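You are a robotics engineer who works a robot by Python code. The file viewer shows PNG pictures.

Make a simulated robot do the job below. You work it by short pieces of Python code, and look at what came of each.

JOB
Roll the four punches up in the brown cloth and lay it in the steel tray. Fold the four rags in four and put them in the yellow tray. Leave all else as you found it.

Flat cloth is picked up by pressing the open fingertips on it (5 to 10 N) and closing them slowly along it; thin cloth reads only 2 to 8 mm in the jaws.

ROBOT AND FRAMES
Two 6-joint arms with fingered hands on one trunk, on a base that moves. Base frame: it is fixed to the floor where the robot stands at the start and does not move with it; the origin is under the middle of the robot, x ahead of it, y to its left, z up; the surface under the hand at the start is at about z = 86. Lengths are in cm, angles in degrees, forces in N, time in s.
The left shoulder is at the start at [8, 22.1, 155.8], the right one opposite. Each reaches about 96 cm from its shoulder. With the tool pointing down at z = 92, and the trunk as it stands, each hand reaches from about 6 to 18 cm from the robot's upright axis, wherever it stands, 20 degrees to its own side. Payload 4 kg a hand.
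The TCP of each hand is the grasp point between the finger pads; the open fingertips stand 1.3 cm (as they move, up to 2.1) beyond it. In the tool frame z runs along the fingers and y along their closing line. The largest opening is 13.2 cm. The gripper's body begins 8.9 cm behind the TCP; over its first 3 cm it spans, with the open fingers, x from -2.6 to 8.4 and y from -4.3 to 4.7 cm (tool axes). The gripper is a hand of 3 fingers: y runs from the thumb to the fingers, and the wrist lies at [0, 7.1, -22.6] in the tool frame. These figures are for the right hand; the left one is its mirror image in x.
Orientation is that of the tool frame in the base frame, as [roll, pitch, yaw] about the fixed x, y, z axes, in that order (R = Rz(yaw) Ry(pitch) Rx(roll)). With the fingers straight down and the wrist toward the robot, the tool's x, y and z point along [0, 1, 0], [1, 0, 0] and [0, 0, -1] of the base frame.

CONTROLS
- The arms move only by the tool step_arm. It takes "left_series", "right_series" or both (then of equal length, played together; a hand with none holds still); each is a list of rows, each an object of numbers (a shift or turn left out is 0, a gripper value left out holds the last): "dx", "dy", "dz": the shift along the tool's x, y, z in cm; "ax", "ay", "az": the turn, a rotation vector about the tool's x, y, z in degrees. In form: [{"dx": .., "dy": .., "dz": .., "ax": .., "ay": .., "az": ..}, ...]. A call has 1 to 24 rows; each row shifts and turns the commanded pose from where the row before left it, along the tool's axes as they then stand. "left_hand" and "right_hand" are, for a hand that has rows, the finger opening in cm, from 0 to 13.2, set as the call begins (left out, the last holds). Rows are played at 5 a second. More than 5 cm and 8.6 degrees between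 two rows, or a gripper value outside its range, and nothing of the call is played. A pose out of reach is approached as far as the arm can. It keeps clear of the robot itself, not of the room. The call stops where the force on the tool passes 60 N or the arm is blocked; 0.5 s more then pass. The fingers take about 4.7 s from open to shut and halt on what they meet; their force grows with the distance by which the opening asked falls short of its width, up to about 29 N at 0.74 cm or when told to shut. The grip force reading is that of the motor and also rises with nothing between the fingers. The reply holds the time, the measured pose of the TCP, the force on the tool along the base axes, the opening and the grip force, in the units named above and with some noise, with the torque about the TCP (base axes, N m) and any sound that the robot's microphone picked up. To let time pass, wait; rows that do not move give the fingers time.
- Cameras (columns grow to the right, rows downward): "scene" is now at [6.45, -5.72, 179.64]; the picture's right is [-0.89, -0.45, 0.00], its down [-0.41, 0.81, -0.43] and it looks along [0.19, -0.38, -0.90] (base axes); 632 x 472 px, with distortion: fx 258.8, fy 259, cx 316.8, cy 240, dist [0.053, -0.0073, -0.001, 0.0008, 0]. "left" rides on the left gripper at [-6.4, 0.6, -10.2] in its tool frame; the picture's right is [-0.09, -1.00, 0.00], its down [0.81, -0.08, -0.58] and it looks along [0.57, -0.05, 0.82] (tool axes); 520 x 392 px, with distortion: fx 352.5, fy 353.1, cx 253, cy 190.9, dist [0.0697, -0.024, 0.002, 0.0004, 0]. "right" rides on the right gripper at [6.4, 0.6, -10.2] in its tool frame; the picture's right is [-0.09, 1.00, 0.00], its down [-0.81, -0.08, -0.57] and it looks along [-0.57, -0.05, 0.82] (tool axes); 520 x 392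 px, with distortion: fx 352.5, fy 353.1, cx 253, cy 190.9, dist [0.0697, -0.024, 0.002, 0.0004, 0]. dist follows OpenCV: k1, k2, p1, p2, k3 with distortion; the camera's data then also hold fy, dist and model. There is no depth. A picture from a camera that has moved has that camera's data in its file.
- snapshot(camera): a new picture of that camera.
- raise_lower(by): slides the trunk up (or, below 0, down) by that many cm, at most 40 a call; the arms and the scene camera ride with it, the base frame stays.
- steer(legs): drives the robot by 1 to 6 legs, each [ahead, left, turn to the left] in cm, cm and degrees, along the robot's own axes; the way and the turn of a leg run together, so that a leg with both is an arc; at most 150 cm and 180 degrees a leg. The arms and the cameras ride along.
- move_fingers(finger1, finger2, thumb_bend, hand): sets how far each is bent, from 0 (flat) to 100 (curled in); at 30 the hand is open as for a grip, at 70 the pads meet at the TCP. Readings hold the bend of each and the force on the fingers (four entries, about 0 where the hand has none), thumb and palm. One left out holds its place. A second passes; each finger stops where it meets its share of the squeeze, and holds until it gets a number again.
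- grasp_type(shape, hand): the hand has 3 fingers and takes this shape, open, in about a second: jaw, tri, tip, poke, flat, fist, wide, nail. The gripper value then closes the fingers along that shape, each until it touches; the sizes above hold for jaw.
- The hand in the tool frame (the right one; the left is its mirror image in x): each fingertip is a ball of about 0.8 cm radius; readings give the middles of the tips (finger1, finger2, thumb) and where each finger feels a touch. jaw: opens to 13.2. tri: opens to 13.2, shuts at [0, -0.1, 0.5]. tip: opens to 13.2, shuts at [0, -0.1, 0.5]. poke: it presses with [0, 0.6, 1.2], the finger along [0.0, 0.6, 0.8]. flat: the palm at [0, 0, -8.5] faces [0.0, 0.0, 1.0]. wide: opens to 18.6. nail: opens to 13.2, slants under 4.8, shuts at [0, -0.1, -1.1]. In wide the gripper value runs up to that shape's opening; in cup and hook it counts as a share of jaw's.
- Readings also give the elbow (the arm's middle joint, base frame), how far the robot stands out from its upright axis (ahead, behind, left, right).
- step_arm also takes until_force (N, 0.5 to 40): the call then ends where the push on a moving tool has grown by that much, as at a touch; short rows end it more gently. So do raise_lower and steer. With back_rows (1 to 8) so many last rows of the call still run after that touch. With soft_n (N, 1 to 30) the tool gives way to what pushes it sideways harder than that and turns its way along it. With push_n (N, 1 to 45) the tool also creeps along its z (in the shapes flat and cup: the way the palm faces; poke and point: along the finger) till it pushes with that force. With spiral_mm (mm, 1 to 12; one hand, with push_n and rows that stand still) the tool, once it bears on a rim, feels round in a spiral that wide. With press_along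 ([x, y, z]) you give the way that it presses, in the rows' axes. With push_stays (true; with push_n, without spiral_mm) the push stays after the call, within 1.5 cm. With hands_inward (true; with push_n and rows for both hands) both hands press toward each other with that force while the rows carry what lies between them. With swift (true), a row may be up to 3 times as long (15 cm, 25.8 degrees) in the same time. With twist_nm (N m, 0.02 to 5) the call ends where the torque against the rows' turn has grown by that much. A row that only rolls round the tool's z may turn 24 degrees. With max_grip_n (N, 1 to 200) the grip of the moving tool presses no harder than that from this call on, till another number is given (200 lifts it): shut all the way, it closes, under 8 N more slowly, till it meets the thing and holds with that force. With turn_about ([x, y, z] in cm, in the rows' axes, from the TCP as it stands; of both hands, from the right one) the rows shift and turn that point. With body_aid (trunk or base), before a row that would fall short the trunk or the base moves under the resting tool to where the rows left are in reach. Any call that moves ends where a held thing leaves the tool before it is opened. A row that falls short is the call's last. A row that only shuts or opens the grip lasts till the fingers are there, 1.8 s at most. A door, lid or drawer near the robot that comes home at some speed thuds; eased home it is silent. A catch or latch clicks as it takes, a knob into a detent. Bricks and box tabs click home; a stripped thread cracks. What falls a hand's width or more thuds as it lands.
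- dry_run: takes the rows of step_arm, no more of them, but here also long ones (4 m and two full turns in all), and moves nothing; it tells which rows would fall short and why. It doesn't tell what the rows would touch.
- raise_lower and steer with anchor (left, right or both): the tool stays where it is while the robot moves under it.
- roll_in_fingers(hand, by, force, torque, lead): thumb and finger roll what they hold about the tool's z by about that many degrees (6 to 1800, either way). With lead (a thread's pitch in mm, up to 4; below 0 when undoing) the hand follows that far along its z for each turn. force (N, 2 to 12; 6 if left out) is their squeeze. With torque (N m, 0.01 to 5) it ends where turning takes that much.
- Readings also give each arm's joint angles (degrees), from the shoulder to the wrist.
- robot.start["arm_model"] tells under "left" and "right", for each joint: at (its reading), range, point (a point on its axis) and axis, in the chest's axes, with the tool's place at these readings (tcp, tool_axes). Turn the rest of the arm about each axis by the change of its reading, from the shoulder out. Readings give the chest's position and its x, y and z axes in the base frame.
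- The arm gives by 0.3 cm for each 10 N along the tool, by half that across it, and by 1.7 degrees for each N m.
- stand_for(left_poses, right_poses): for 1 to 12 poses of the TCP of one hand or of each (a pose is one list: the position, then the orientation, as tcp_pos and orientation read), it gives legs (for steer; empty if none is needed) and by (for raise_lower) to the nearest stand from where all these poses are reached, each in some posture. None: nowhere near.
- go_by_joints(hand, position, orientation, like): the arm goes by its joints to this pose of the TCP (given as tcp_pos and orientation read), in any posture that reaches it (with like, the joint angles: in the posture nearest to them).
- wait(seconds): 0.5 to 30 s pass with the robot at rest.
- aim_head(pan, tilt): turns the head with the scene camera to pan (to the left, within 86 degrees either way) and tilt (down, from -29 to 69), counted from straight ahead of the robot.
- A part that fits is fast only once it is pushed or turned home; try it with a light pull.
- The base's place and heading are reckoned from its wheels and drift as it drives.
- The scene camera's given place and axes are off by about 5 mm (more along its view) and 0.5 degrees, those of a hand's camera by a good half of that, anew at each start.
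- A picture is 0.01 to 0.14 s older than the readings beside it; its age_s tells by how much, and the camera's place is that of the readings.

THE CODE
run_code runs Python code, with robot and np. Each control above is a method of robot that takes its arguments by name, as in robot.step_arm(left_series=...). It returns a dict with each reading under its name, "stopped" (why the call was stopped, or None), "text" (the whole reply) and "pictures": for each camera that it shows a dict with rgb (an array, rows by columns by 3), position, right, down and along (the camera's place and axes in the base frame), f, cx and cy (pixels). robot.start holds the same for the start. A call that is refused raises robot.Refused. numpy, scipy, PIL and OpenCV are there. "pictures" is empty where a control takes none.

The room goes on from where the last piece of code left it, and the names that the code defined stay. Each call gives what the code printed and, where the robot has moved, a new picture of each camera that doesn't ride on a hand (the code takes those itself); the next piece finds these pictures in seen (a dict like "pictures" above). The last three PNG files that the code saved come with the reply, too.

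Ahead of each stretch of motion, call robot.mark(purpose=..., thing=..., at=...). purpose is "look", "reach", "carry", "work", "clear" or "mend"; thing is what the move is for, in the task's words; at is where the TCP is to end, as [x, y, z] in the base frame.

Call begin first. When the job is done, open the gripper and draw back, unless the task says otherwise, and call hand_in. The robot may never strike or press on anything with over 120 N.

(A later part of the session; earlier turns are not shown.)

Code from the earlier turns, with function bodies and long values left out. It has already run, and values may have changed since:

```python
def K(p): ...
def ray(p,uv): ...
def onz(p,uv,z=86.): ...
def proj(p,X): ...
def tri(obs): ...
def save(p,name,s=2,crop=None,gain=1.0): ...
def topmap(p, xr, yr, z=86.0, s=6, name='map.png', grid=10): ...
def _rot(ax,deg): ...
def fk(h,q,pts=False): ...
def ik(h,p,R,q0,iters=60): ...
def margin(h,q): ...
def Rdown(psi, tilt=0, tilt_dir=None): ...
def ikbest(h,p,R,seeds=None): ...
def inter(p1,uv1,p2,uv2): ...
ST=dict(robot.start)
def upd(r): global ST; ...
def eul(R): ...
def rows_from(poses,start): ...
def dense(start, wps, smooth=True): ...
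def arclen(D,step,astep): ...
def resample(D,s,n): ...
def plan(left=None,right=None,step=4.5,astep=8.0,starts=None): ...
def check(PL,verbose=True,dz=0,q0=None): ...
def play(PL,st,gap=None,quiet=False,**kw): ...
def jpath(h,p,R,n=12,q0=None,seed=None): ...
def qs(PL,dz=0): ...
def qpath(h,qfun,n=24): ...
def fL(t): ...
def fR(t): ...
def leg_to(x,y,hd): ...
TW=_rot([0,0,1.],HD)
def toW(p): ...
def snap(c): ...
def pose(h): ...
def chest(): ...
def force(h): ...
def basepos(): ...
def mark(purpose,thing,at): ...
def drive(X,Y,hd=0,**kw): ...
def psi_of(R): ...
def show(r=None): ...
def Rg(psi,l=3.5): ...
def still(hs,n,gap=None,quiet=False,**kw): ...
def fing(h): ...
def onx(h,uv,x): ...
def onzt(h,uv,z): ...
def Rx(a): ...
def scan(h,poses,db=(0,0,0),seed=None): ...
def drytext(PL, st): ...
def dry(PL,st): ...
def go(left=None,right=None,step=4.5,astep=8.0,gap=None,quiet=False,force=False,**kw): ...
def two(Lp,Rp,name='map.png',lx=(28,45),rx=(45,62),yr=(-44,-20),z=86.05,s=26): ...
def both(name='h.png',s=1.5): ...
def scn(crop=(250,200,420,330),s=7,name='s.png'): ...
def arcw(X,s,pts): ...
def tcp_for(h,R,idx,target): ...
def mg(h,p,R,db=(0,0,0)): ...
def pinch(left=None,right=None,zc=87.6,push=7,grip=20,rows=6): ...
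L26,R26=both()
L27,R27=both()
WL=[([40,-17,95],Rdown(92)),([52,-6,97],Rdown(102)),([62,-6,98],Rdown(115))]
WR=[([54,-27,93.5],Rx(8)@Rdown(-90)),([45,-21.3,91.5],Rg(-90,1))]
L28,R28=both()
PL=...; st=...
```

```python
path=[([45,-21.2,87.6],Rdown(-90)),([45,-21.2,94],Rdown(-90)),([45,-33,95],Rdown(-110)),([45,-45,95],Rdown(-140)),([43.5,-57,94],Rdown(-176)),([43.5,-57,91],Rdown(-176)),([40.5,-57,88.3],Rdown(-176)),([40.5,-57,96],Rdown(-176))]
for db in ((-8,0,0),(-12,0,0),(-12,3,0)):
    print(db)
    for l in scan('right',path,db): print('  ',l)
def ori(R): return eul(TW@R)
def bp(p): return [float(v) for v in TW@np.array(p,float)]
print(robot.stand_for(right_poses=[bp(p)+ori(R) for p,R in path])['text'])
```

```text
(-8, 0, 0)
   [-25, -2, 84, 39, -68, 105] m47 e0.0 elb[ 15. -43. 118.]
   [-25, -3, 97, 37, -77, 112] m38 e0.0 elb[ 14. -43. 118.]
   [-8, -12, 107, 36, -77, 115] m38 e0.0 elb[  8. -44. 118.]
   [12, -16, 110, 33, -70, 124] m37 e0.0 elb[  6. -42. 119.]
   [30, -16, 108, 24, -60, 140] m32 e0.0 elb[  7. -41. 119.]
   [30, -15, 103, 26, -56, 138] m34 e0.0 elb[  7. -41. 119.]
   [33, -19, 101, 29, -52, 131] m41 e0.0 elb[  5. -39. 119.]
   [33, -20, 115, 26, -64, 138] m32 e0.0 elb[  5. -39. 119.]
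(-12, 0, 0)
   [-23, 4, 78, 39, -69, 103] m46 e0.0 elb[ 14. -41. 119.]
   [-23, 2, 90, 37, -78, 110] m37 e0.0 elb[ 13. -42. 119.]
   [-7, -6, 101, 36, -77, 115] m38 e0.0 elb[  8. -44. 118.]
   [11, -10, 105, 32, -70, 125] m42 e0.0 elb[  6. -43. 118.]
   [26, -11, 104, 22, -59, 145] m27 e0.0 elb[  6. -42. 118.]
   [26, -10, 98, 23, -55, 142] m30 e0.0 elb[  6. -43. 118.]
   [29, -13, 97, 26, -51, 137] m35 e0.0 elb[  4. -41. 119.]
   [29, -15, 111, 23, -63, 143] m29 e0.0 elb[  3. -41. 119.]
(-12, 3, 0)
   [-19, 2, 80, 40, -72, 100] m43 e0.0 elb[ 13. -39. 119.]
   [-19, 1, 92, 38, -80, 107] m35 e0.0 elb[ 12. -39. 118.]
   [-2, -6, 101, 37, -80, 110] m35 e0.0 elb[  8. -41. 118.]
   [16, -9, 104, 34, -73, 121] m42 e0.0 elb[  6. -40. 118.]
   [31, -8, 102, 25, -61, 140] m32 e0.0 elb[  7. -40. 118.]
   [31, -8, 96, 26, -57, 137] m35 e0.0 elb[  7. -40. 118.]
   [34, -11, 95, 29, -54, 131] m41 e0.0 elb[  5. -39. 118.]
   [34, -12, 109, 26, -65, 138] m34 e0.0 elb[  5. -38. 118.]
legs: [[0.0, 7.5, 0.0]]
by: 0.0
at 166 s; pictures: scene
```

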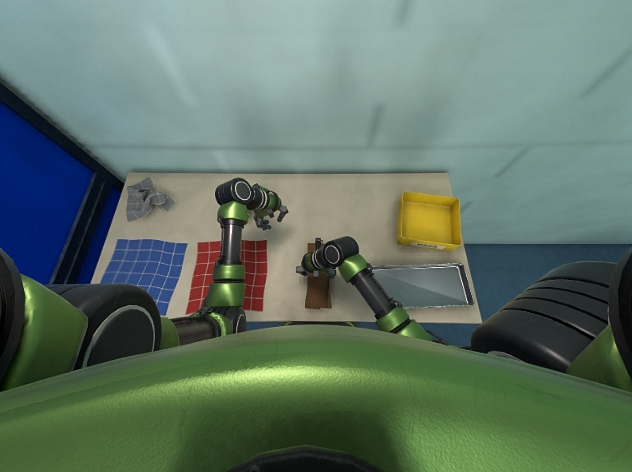

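```python
b=basepos();drive(b[0]-10,b[1]+1,0,anchor='both');show()
R29=snap('right');topmap(R29,(30,52),(-34,-10),z=86.7,s=30,grid=5)
```

```text
base [  2.7  -20.97  -0.1 ] None
t=168.6 stop=None
 left [62.11 -5.87 98.  ] psi 115 z[-0.   -0.01 -1.  ] F[ 0.69 -1.64 -1.  ] gap 2.64 grip 0.1
 right [ 45.04 -21.34  91.43] psi -90 z[-0.   -0.01 -1.  ] F[-0.4   0.11 -0.5 ] gap 6.67 grip 0.0
at 169 s; pictures: scene, map.png
```

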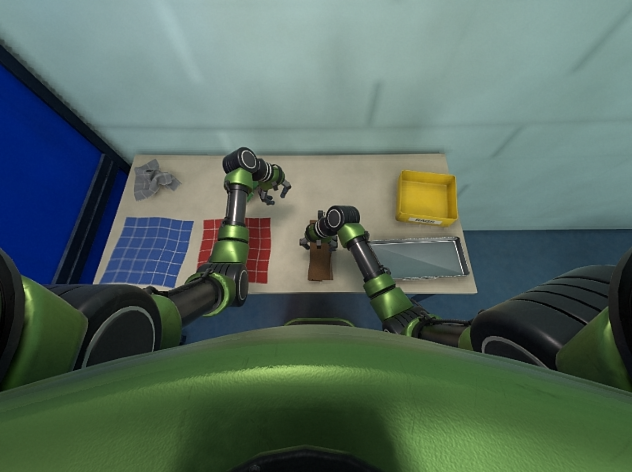

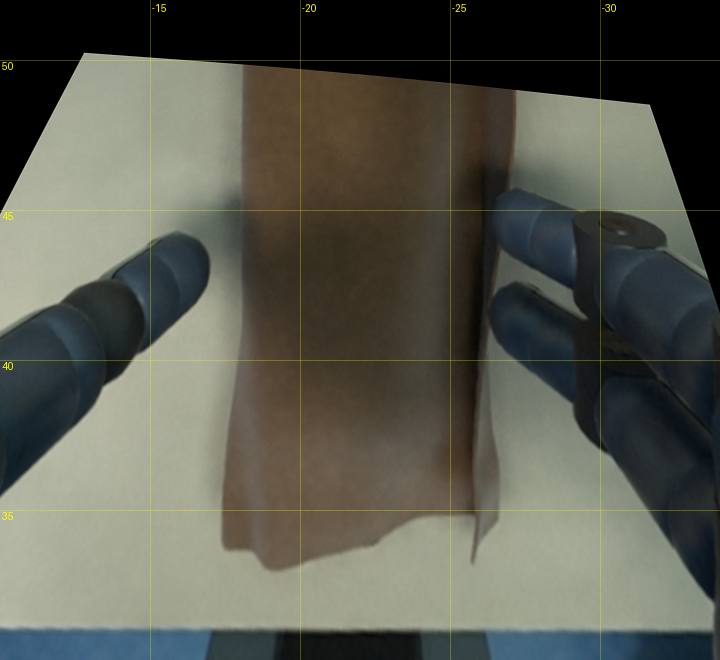

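```python
r=go(right=[([45,-20.7,89.6],None),([45,-20.85,88.7],None),([45,-21.3,88.1],None)],step=0.7,quiet=True)
r=go(right=[([45,-21.3,87.1],None)],step=0.2,until_force=3);fing('right')
L30,R30=both()
```

```text
t=172.1 stop=stopped in row 6 (right hand): the force on the tool changed by as much as was asked; the commanded pose now lies on the row's line, as far along as the tool got
 left [62.12 -5.84 97.99] psi 115 z[-0.   -0.01 -1.  ] F[ 1.28 -0.37 -0.6 ] gap 2.64 grip 0.1
 right [ 45.02 -21.23  87.48] psi -90 z[-0.   -0.01 -1.  ] F[-0.55 -0.38  1.1 ] gap 6.84 grip 0.1
right forces [0.0, 0.0, 0.1, 0.2, 1.2, 0.0] tips [[1.21, 4.2, 0.46], [-1.25, 4.24, 0.52], [-0.02, -4.33, 0.34]] bend [49.0, 50.0, 50.0] touch [None, None, [0.23, -4.66, 1.35]]
at 172 s; pictures: scene, h.png
```

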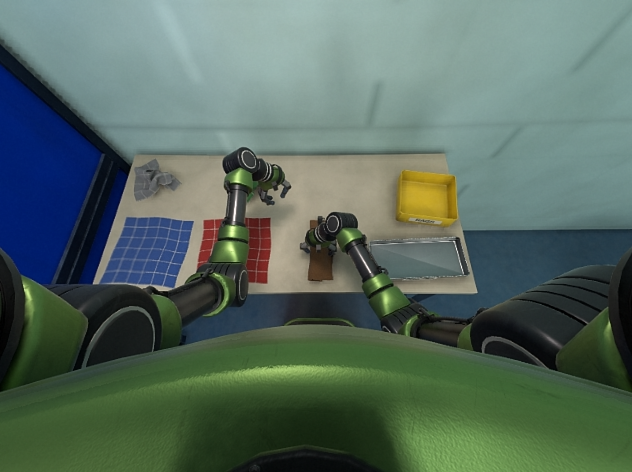

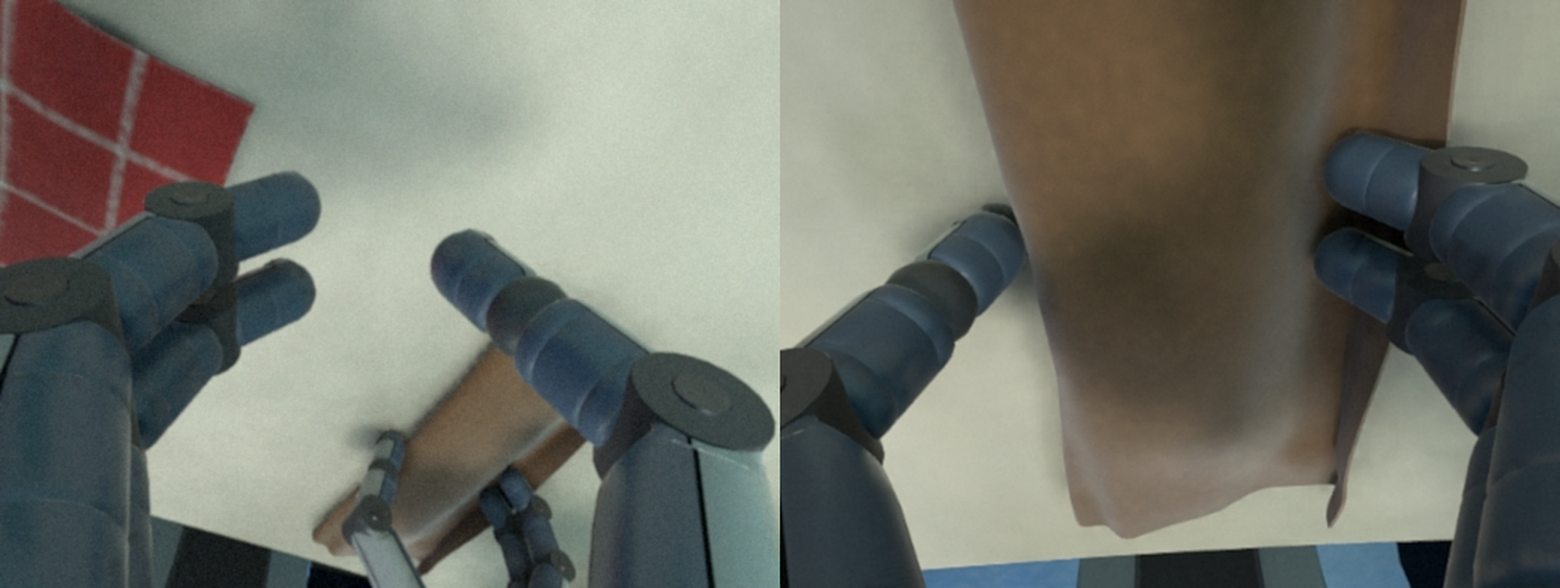

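```python
r=still(['right'],8,gap={'right':0},max_grip_n=14,push_n=3);fing('right')
L31,R31=both()
```

```text
t=176.4 stop=None
 left [62.05 -5.86 98.02] psi 115 z[ 0.   -0.01 -1.  ] F[ 1.45 -0.69 -1.  ] gap 2.64 grip 0.0
 right [ 44.99 -21.3   87.5 ] psi -90 z[-0.   -0.02 -1.  ] F[-0.32 -1.19  1.9 ] gap 5.22 grip 13.6
right forces [0.0, 0.1, 0.0, 0.0, 0.4, 0.0] tips [[1.2, 2.91, 0.59], [-1.16, 2.75, 0.46], [0.06, -4.19, 0.43]] bend [57.0, 58.0, 50.0] touch [None, None, [0.23, -4.66, 1.35]]
at 177 s; pictures: scene, h.png
```

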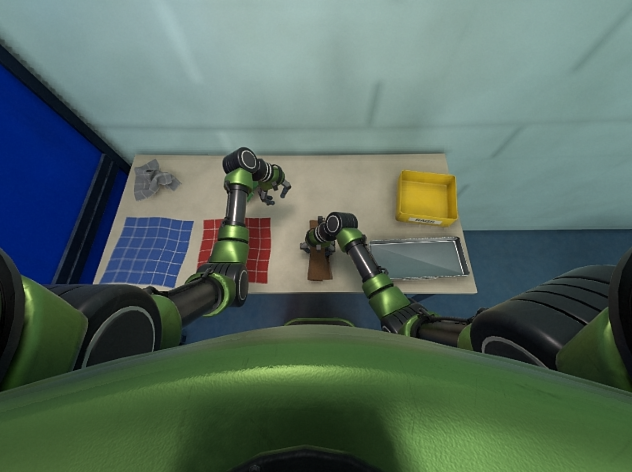

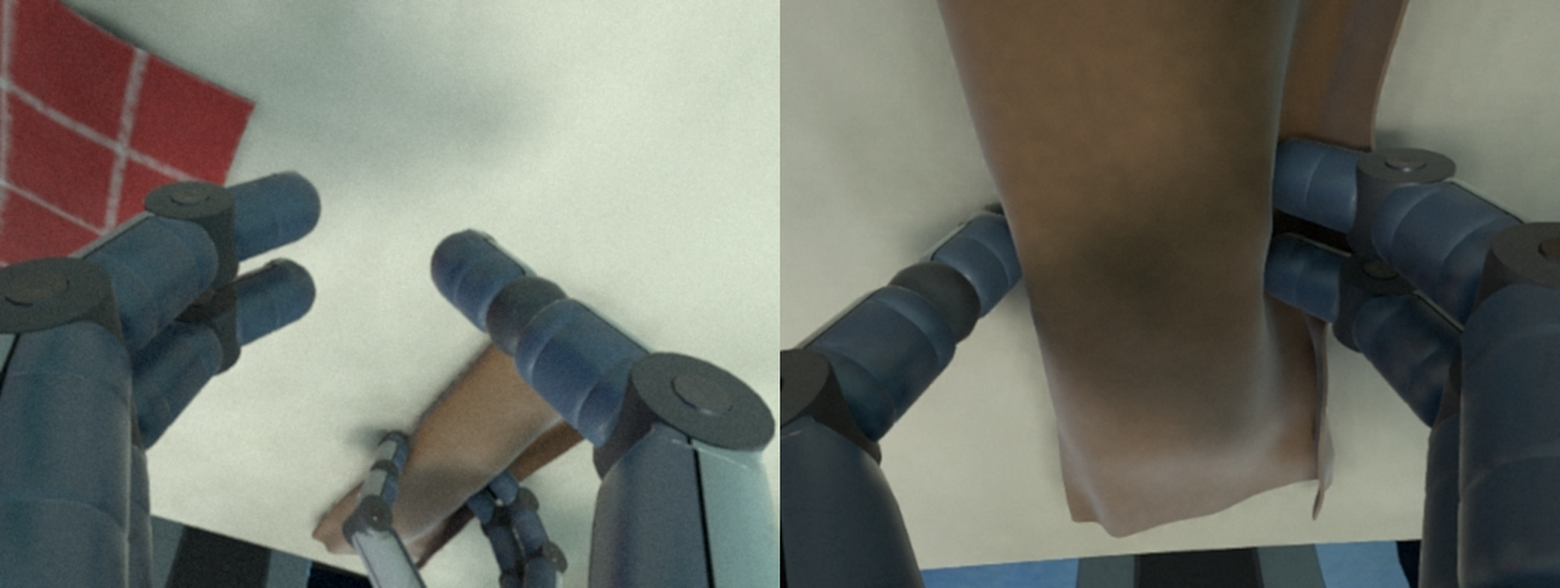

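```python
mark("carry","the roll of punches",[41,-57,88.3])
p,R=pose('right')
r=go(right=[(p+[0,0,3.0],None)],step=0.4);fing('right');print(ST['right_ft_torque'])
L32,R32=both();save(L32,'l.png',s=4,crop=(180,200,440,392),gain=1.2)
```

```text
t=178.9 stop=None
 left [62.07 -5.84 98.  ] psi 115 z[-0.   -0.01 -1.  ] F[ 1.35 -0.86 -1.  ] gap 2.64 grip 0.0
 right [ 44.93 -21.28  90.38] psi -90 z[-0.   -0.01 -1.  ] F[ 0.05  0.09 -1.1 ] gap 0.99 grip 14.0
right forces [0.1, 0.1, 0.0, 0.0, 0.0, 0.0] tips [[1.24, 0.04, 0.15], [-1.11, 0.01, 0.11], [0.0, -1.21, 0.12]] bend [74.0, 74.0, 65.0] touch [None, None, [0.23, -4.66, 1.35]]
[0.03, -0.01, -0.04]
at 179 s; pictures: scene, h.png, l.png
```

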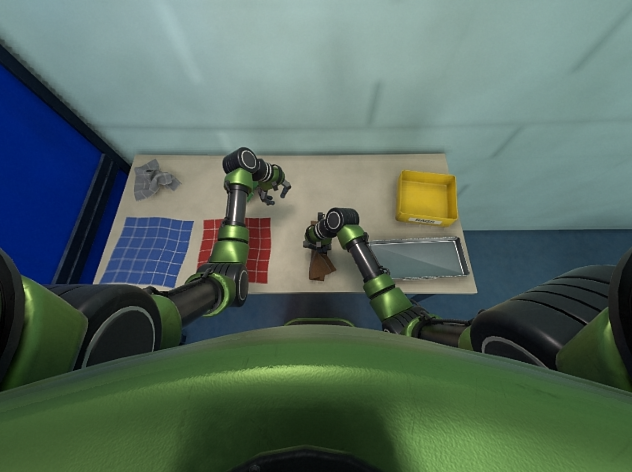

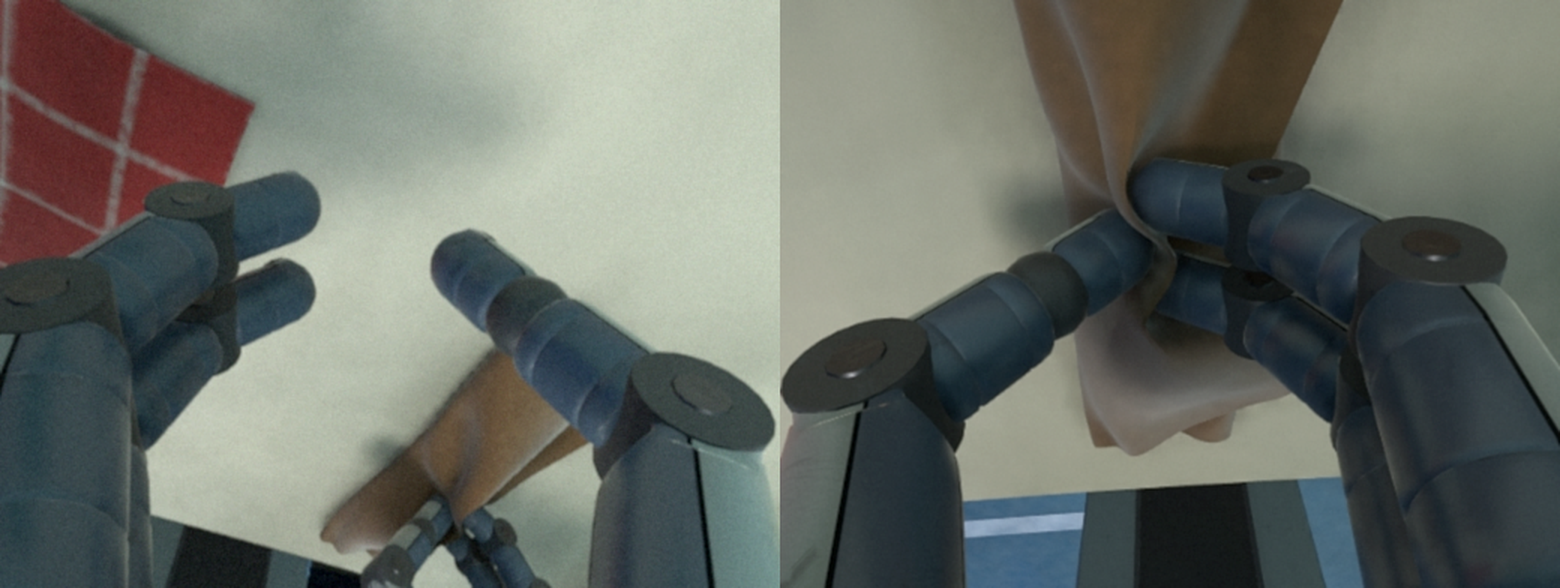

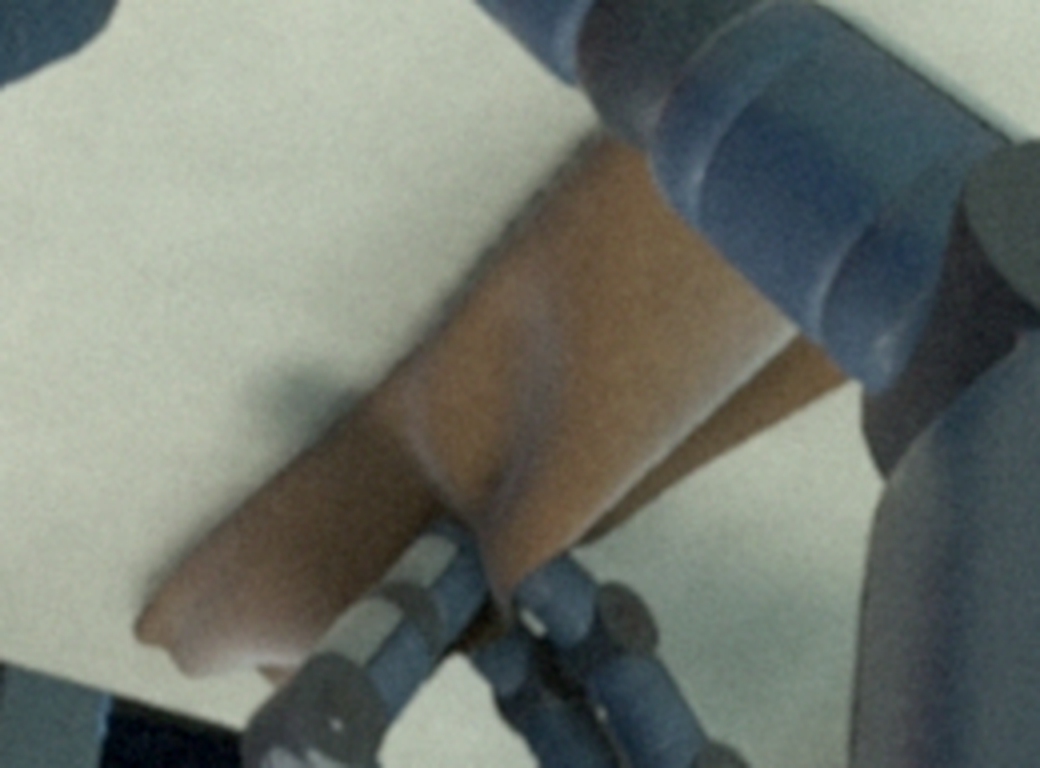

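```python
save(R32,'r.png',s=4,crop=(120,0,420,330),gain=1.35)
S=scn(crop=(285,195,365,295),s=10)
topmap(R32,(30,52),(-34,-10),z=86.7,s=30,grid=5)
```

```text
at 179 s; pictures: r.png, s.png, map.png
```

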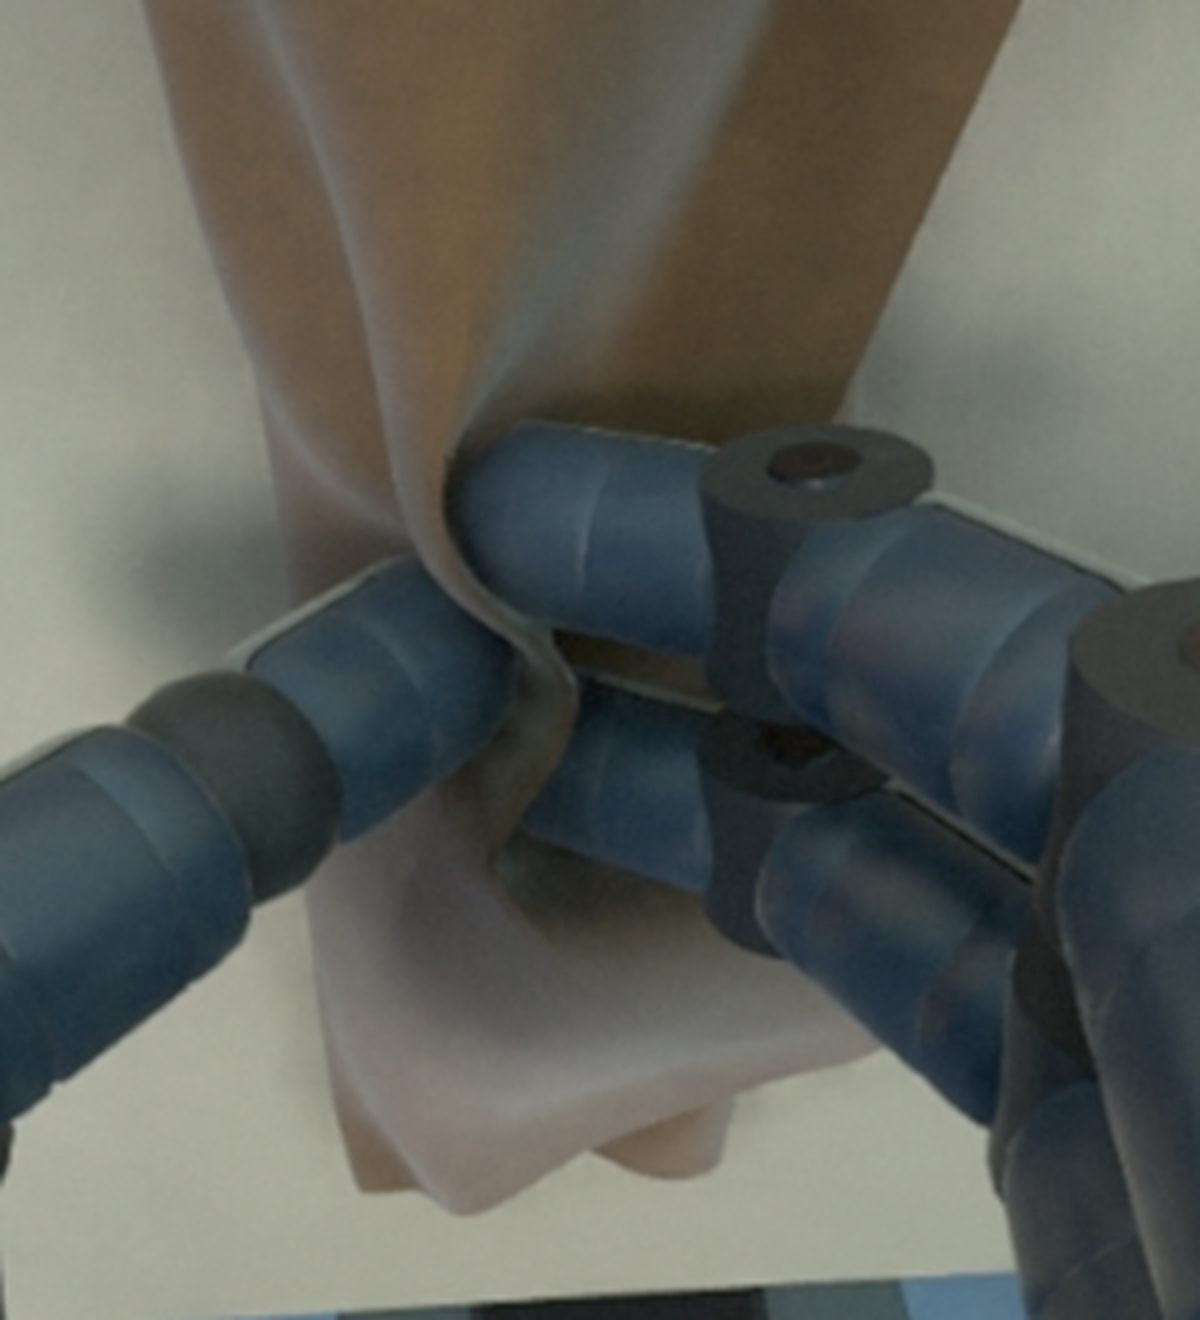

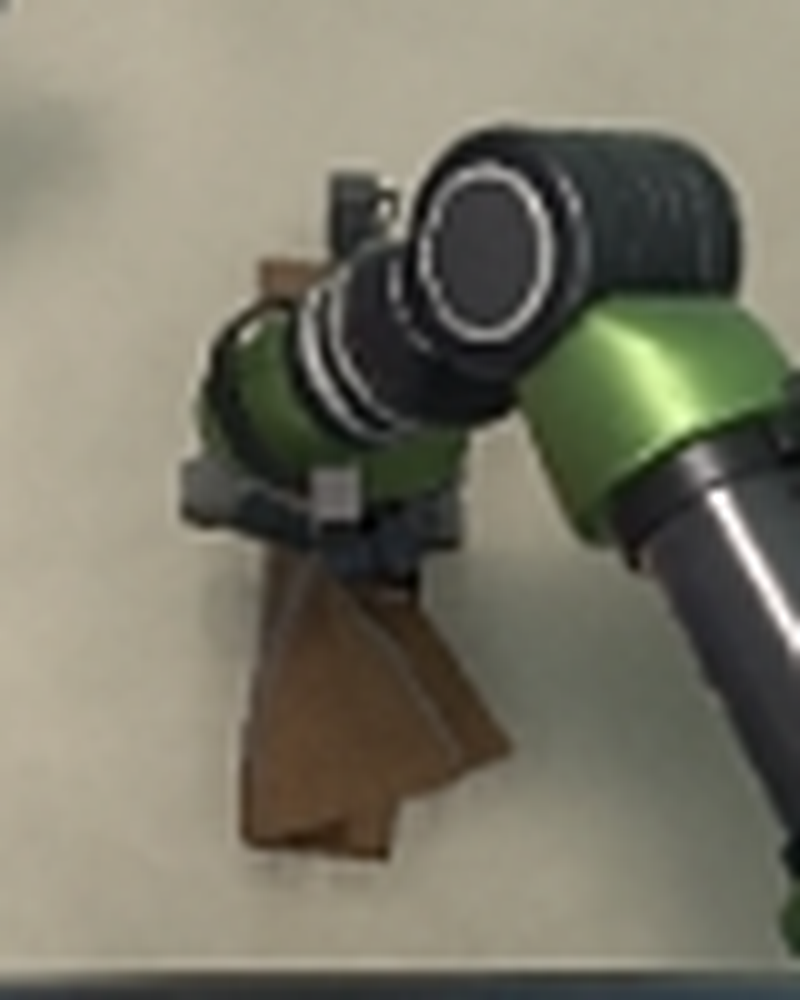

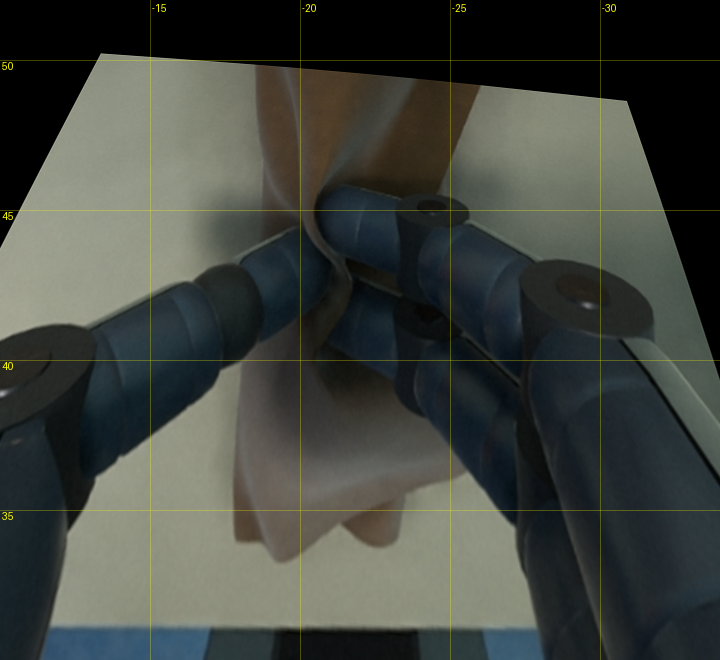

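```python
mark("mend","the roll of punches: lay the outer flap back",[45,-22.6,89.2])
r=go(right=[([45,-22.2,89.9],None),([45,-22.9,89.1],None)],step=0.35,until_force=4)
p,R=pose('right')
r=go(right=[(p+[0,-1.5,0.1],None),(p+[0,-1.6,1.5],None),(p+[2.5,-1.0,5.5],None)],step=0.45,gap={'right':3.4})
L33,R33=both();topmap(R33,(30,56),(-34,-10),z=86.9,s=30,grid=5);save(L33,'l.png',s=4,crop=(180,200,440,392),gain=1.2)
```

```text
t=180.8 stop=None
 left [62.07 -5.84 98.  ] psi 115 z[ 0.   -0.01 -1.  ] F[ 1.51 -0.38 -0.7 ] gap 2.64 grip 0.0
 right [ 45.04 -22.86  89.12] psi -90 z[-0.   -0.01 -1.  ] F[-0.36  1.    0.7 ] gap 0.35 grip 14.2
t=185.1 stop=None
 left [62.07 -5.84 98.01] psi 115 z[ 0.   -0.01 -1.  ] F[ 1.35 -0.86 -1.  ] gap 2.64 grip 0.2
 right [ 47.53 -23.9   94.56] psi -90 z[-0.   -0.01 -1.  ] F[-0.49  0.15  0.5 ] gap 3.45 grip 0.0
at 185 s; pictures: scene, h.png, map.png, l.png
```

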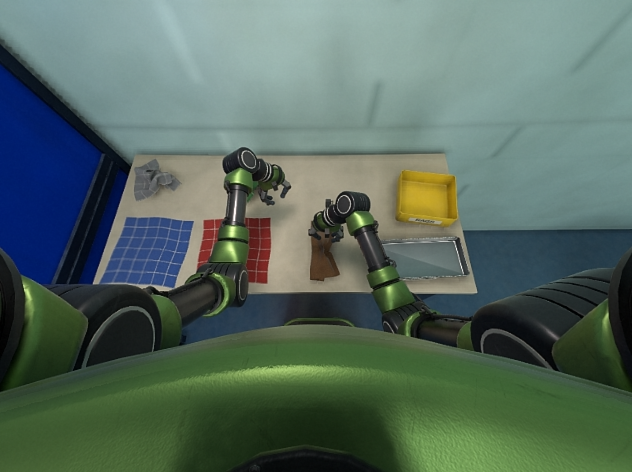

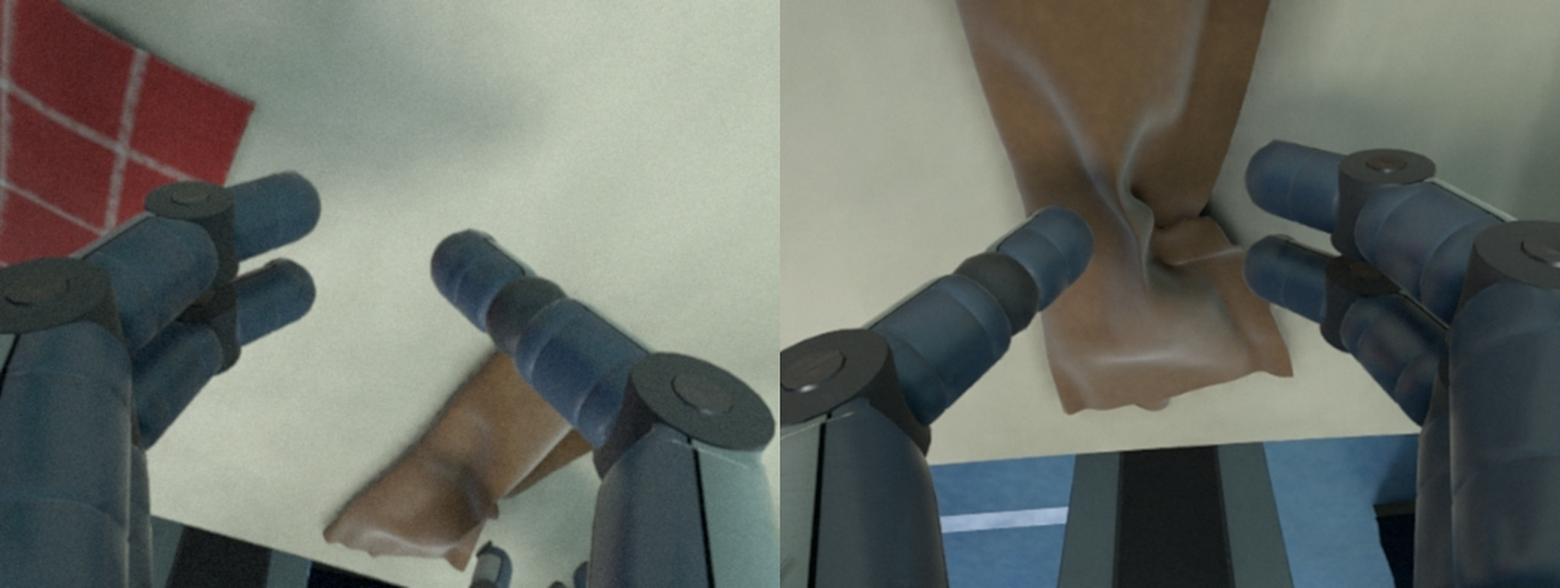

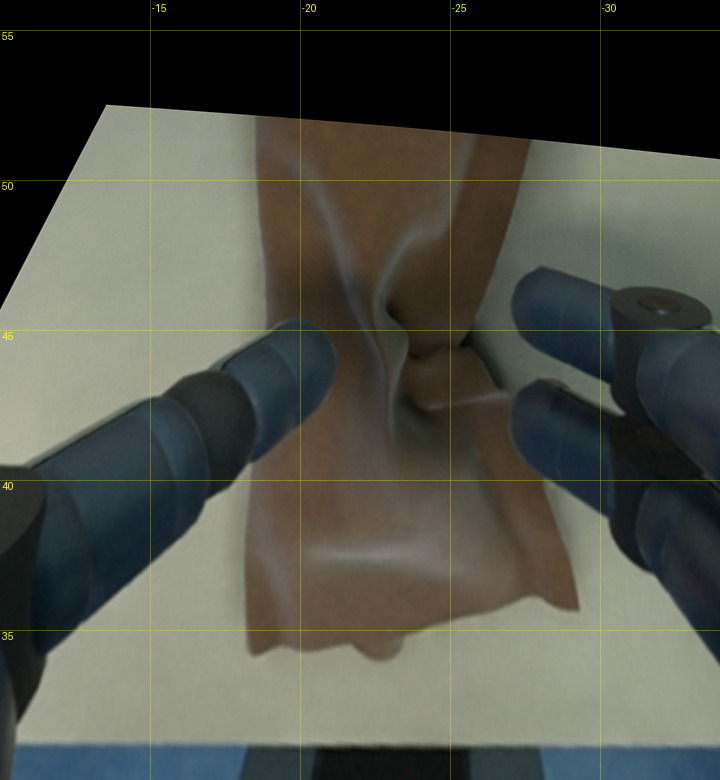

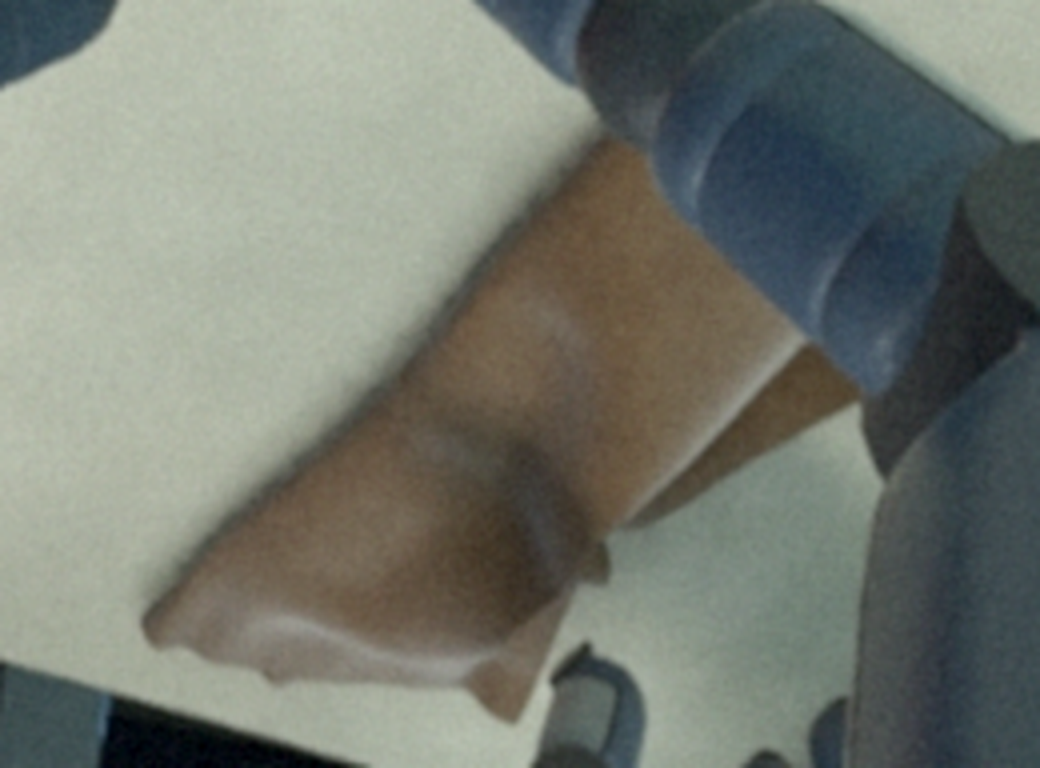

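```python
print(onz(R33,[[283,146],[300,165],[310,185],[290,120]],86.1))
Rr=Rx(28)@Rdown(-90)
pr=tcp_for('right',Rr,(0,1),[44.6,-25.25,87.05]);print(pr,ST['right_fingertips'])
mark("mend","brown cloth: pull the pleat out",pr+[0,-3,0])
r=go(right=[(pr+[0,-0.3,2.5],Rr),(pr+[0,0,0.7],Rr)],step=1.2,astep=5,quiet=True)
r=go(right=[(pr+[0,0,-0.5],Rr)],step=0.2,until_force=3);fing('right')
L34,R34=both()
```

```text
[[ 43.87 -25.58  86.1 ]
 [ 42.45 -26.57  86.1 ]
 [ 40.9  -27.19  86.1 ]
 [ 45.48 -26.04  86.1 ]]
[ 44.6  -23.28  88.66] [[1.21, 2.46, 0.53], [-1.21, 2.52, 0.46], [-0.01, -2.73, 0.48]]
t=189.4 stop=stopped in row 7 (right hand): the force on the tool changed by as much as was asked; the commanded pose now lies on the row's line, as far along as the tool got
 left [62.09 -5.85 98.  ] psi 115 z[ 0.   -0.01 -1.  ] F[ 1.21 -0.9  -1.  ] gap 2.64 grip 0.0
 right [ 44.61 -23.31  88.5 ] psi -90 z[-0.    0.47 -0.88] F[-0.73 -0.28  1.7 ] gap 3.42 grip 0.1
right forces [0.1, 0.1, 0.0, 0.0, 0.0, 0.1] tips [[1.21, 2.46, 0.53], [-1.21, 2.52, 0.46], [-0.01, -2.73, 0.48]] bend [60.0, 60.0, 59.0] touch [None, None, [0.23, -4.66, 1.35]]
at 189 s; pictures: scene, h.png
```

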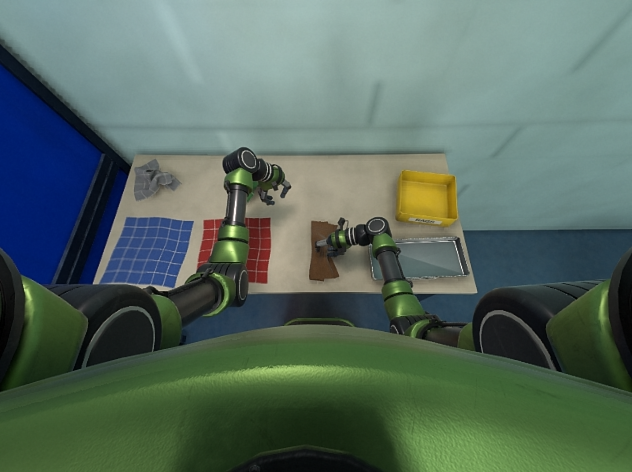

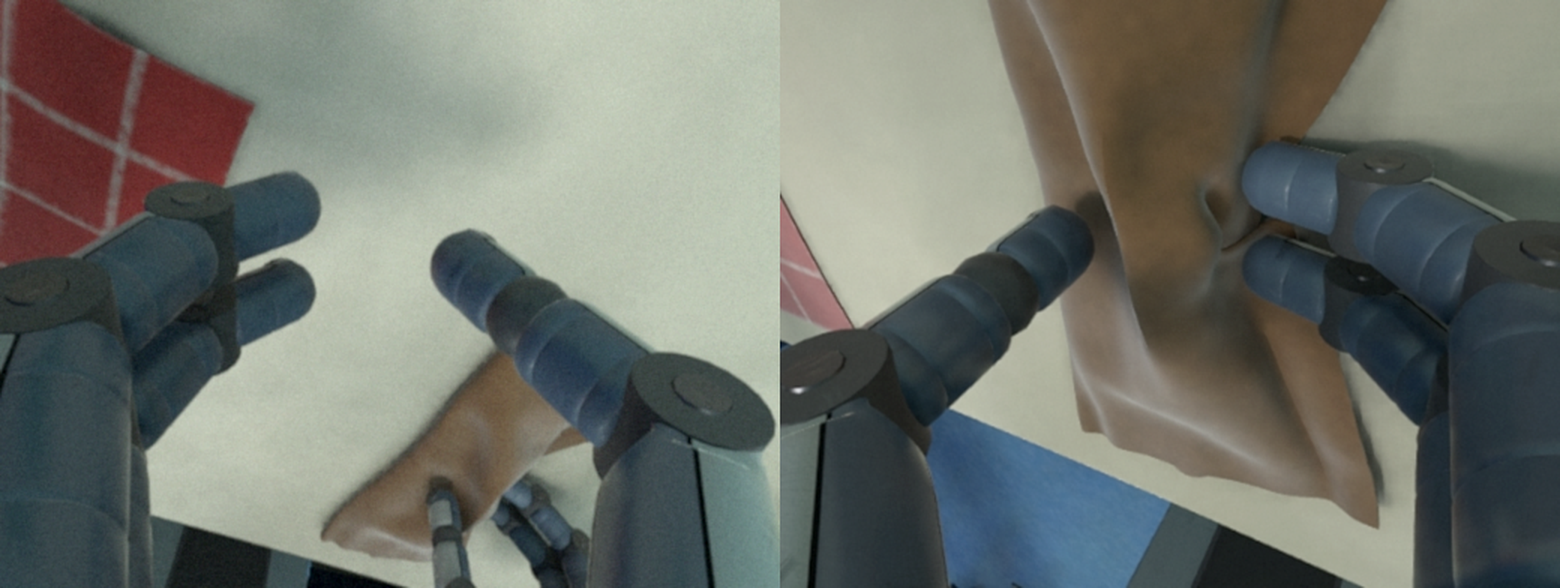

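```python
p,R=pose('right')
r=go(right=[(p+[0,0,-0.12],None),(p+[0,-3.0,-0.12],None)],step=0.35)
p,R=pose('right')
r=go(right=[(p+[0,0,1.5],None),([52,-24,94.5],Rx(8)@Rdown(-90))],step=1.6,astep=4)
L35,R35=both();topmap(R35,(30,60),(-34,-10),z=86.7,s=30,grid=5)
```

```text
t=191.9 stop=None
 left [62.05 -5.84 98.02] psi 115 z[ 0.   -0.01 -1.  ] F[ 0.87 -0.71 -1.  ] gap 2.64 grip 0.1
 right [ 44.65 -26.23  88.5 ] psi -90 z[-0.    0.47 -0.88] F[0.46 1.46 5.  ] gap 3.39 grip 0.1
t=194.0 stop=None
 left [62.06 -5.85 98.01] psi 115 z[ 0.   -0.01 -1.  ] F[ 1.29 -1.17 -1.5 ] gap 2.64 grip 0.0
 right [ 51.95 -24.08  94.26] psi -90 z[-0.    0.14 -0.99] F[-0.29 -0.52 -0.1 ] gap 3.45 grip 0.1
at 194 s; pictures: scene, h.png, map.png
```

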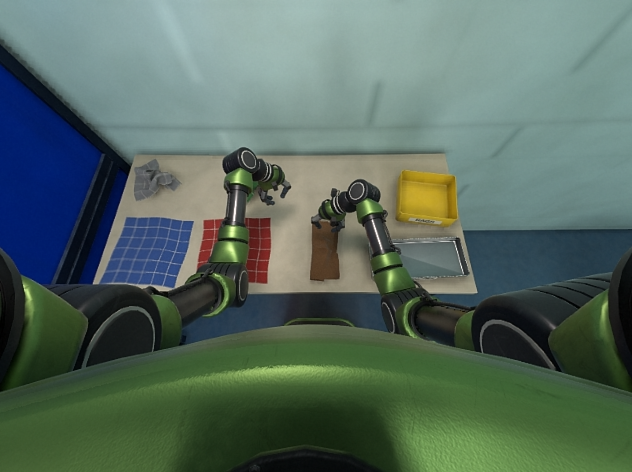

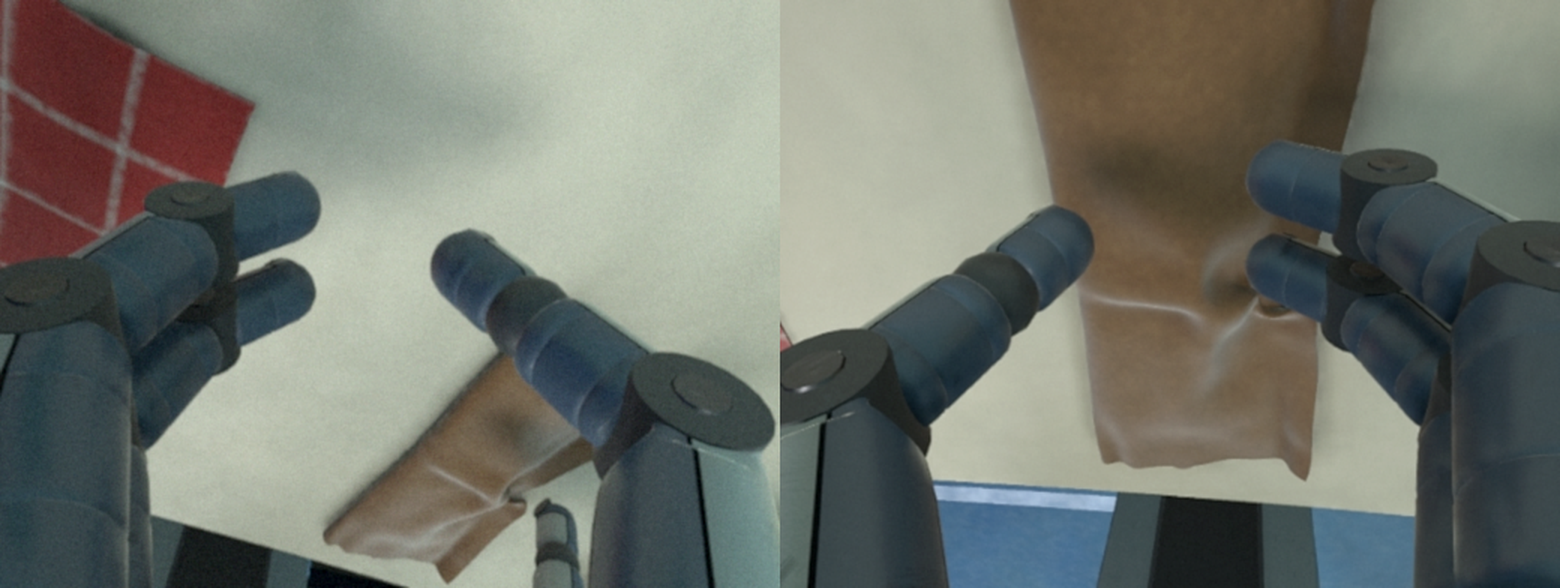

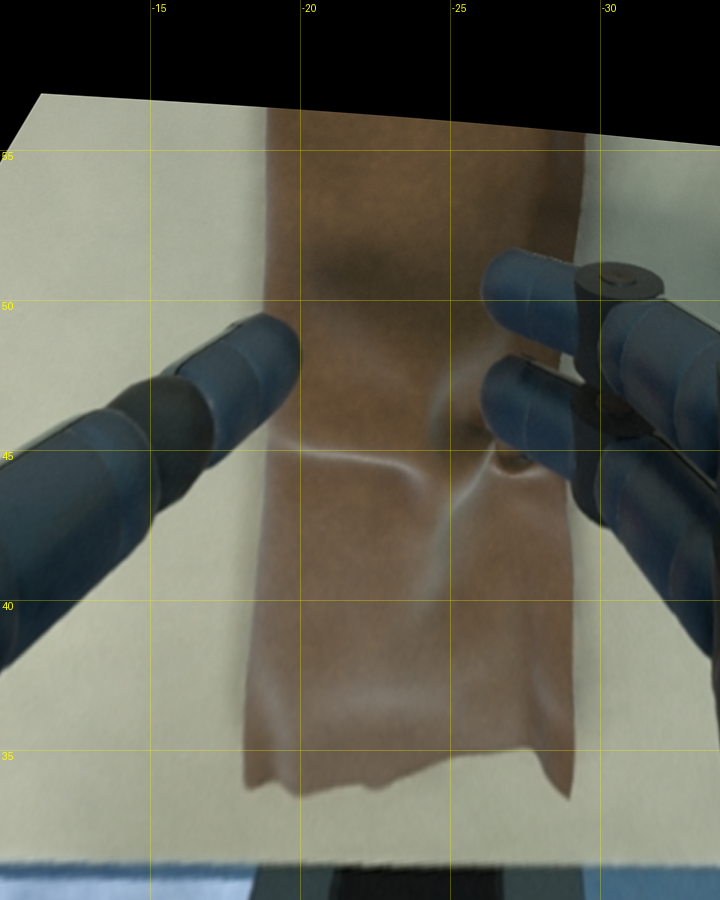

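```python
def ham(c,hd,z,half,tw=0,tilt=0):
    a=np.radians(hd);d=np.array([np.cos(a),np.sin(a),0]);c=np.array([c[0],c[1],z]);Rz=_rot([0,0,1.],hd)
    return (c-half*d,Rz@Rx(tilt)@Rdown(90+tw)),(c+half*d,Rz@Rx(tilt)@Rdown(-90+tw))
HP=[ham((45.8,-21.5),0,87.5,10.4),ham((45.8,-21.5),0,95,9.7),ham((42,-38),-10,95,9.7),ham((43,-50),-50,95,9.7,10),ham((44,-57),-88,95,9.7,15),ham((41,-57),-88,88.5,10,15)]
for db in ((0,0,0),(3,-12,0),(3,-12,-4),(0,-16,-5),(0,-25,0)):
    print(db)
    for l in scan('left',[h[0] for h in HP],db): print('  L',l)
    for l in scan('right',[h[1] for h in HP],db): print('  R',l)
```

```text
(0, 0, 0)
  L [-32, -12, 94, 37, -64, 111] m51 e0.0 elb[  7.   3. 118.]
  L [-32, -12, 107, 35, -74, 118] m40 e0.0 elb[  7.   4. 118.]
  L [-53, 0, 95, 30, -68, 128] m44 e0.0 elb[ 13.  -2. 118.]
  L [-51, 18, 72, 39, -83, 99] m32 e0.0 elb[ 20. -10. 121.]
  L [-49, 51, 15, 36, -86, 57] m13 e0.2 elb[ 31. -22. 135.]
  L [-51, 42, 22, 36, -83, 58] m20 e2.4 elb[ 28. -21. 131.]
  R [-17, 18, 58, 41, -69, 95] m46 e0.0 elb[ 25. -38. 121.]
  R [-18, 14, 77, 39, -80, 105] m35 e0.0 elb[ 23. -39. 120.]
  R [5, 3, 92, 40, -91, 96] m24 e0.0 elb[ 16. -43. 119.]
  R [30, 2, 92, 39, -87, 100] m28 e0.0 elb[ 15. -45. 119.]
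  R [44, -1, 96, 35, -76, 116] m39 e0.0 elb[ 13. -45. 118.]
  R [47, -3, 87, 38, -69, 106] m46 e0.0 elb[ 12. -44. 118.]
(3, -12, 0)
  L [-10, -23, 102, 41, -76, 91] m39 e0.0 elb[  3.  -9. 120.]
  L [-9, -23, 116, 39, -86, 99] m29 e0.0 elb[  2.  -9. 120.]
  L [-43, -16, 111, 34, -73, 119] m36 e0.0 elb[  8.  -6. 119.]
  L [-44, 0, 95, 40, -92, 96] m23 e0.0 elb[ 16. -13. 118.]
  L [-43, 20, 69, 36, -108, 66] m7 e0.0 elb[ 26. -22. 122.]
  L [-45, 18, 60, 35, -98, 61] m17 e0.0 elb[ 24. -22. 121.]
  R [-32, 23, 51, 40, -58, 105] m49 e0.0 elb[ 29. -45. 123.]
  R [-32, 18, 72, 36, -70, 115] m45 e0.0 elb[ 27. -47. 121.]
  R [-13, -1, 96, 37, -80, 111] m35 e0.0 elb[ 17. -54. 118.]
  R [14, -9, 104, 36, -78, 113] m37 e0.0 elb[ 11. -54. 118.]
  R [30, -16, 110, 31, -68, 128] m37 e0.0 elb[  8. -52. 119.]
  R [34, -18, 101, 35, -60, 117] m46 e0.0 elb[  7. -50. 119.]
(3, -12, -4)
  L [-10, -24, 110, 40, -81, 95] m34 e0.0 elb[  2.  -9. 116.]
  L [-9, -24, 123, 39, -91, 103] m24 e0.0 elb[  2.  -9. 116.]
  L [-43, -16, 117, 33, -79, 123] m30 e0.0 elb[  9.  -6. 115.]
  L [-44, 0, 101, 40, -97, 100] m18 e0.0 elb[ 17. -14. 114.]
  L [-43, 20, 76, 37, -113, 70] m2 e0.0 elb[ 25. -22. 118.]
  L [-45, 16, 70, 36, -105, 66] m10 e0.0 elb[ 24. -21. 117.]
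  R [-32, 20, 62, 37, -65, 111] m50 e0.0 elb[ 28. -46. 118.]
  R [-32, 18, 79, 34, -76, 120] m39 e0.0 elb[ 26. -47. 117.]
  R [-13, -1, 102, 37, -85, 115] m30 e0.0 elb[ 17. -54. 114.]
  R [14, -9, 111, 36, -83, 117] m32 e0.0 elb[ 12. -54. 114.]
  R [30, -16, 117, 29, -74, 132] m30 e0.0 elb[  8. -52. 115.]
  R [34, -19, 109, 33, -66, 121] m38 e0.0 elb[  6. -50. 115.]
(0, -16, -5)
  L [1, -20, 109, 40, -90, 89] m25 e0.0 elb[  1. -15. 114.]
  L [1, -19, 121, 41, -100, 97] m15 e0.0 elb[  2. -15. 114.]
  L [-32, -16, 119, 37, -86, 115] m28 e0.0 elb[  5. -11. 114.]
  L [-36, 0, 103, 41, -103, 96] m12 e0.0 elb[ 14. -17. 113.]
  L [-37, 19, 79, 36, -115, 66] m0 e2.2 elb[ 23. -24. 117.]
  L [-39, 15, 73, 35, -110, 62] m5 e0.0 elb[ 21. -23. 116.]
  R [-34, 30, 49, 38, -60, 110] m47 e0.0 elb[ 29. -47. 120.]
  R [-34, 26, 68, 34, -72, 120] m43 e0.0 elb[ 27. -48. 119.]
  R [-17, 6, 97, 35, -83, 119] m32 e0.0 elb[ 18. -57. 114.]
  R [7, -5, 109, 33, -81, 125] m34 e0.0 elb[ 11. -59. 113.]
  R [20, -14, 117, 24, -71, 142] m30 e0.0 elb[  5. -57. 114.]
  R [23, -18, 109, 28, -62, 133] m38 e0.0 elb[  3. -56. 114.]
(0, -25, 0)
  L [20, -16, 98, 37, -96, 69] m19 e0.0 elb[  4. -26. 119.]
  L [20, -17, 111, 39, -106, 77] m9 e0.0 elb[  4. -26. 119.]
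  L [-14, -22, 115, 40, -90, 95] m25 e0.0 elb[  0. -21. 120.]
  L [-24, -7, 102, 40, -105, 81] m10 e0.0 elb[ 10. -23. 118.]
  L [-28, 11, 81, 32, -115, 54] m0 e2.7 elb[ 20. -29. 120.]
  L [-30, 8, 74, 30, -110, 50] m5 e0.0 elb[ 18. -28. 119.]
  R none
  R [-41, 42, 33, 38, -52, 113] m31 e0.0 elb[ 31. -50. 130.]
  R [-28, 11, 82, 33, -69, 122] m46 e0.0 elb[ 20. -63. 120.]
  R [-8, -6, 101, 28, -66, 134] m38 e0.0 elb[ 11. -68. 118.]
  R [2, -17, 111, 15, -57, 157] m15 e0.0 elb[  3. -68. 119.]
  R [3, -20, 102, 18, -46, 152] m20 e0.0 elb[  1. -67. 119.]
at 194 s; pictures: none, as the robot has not moved
```

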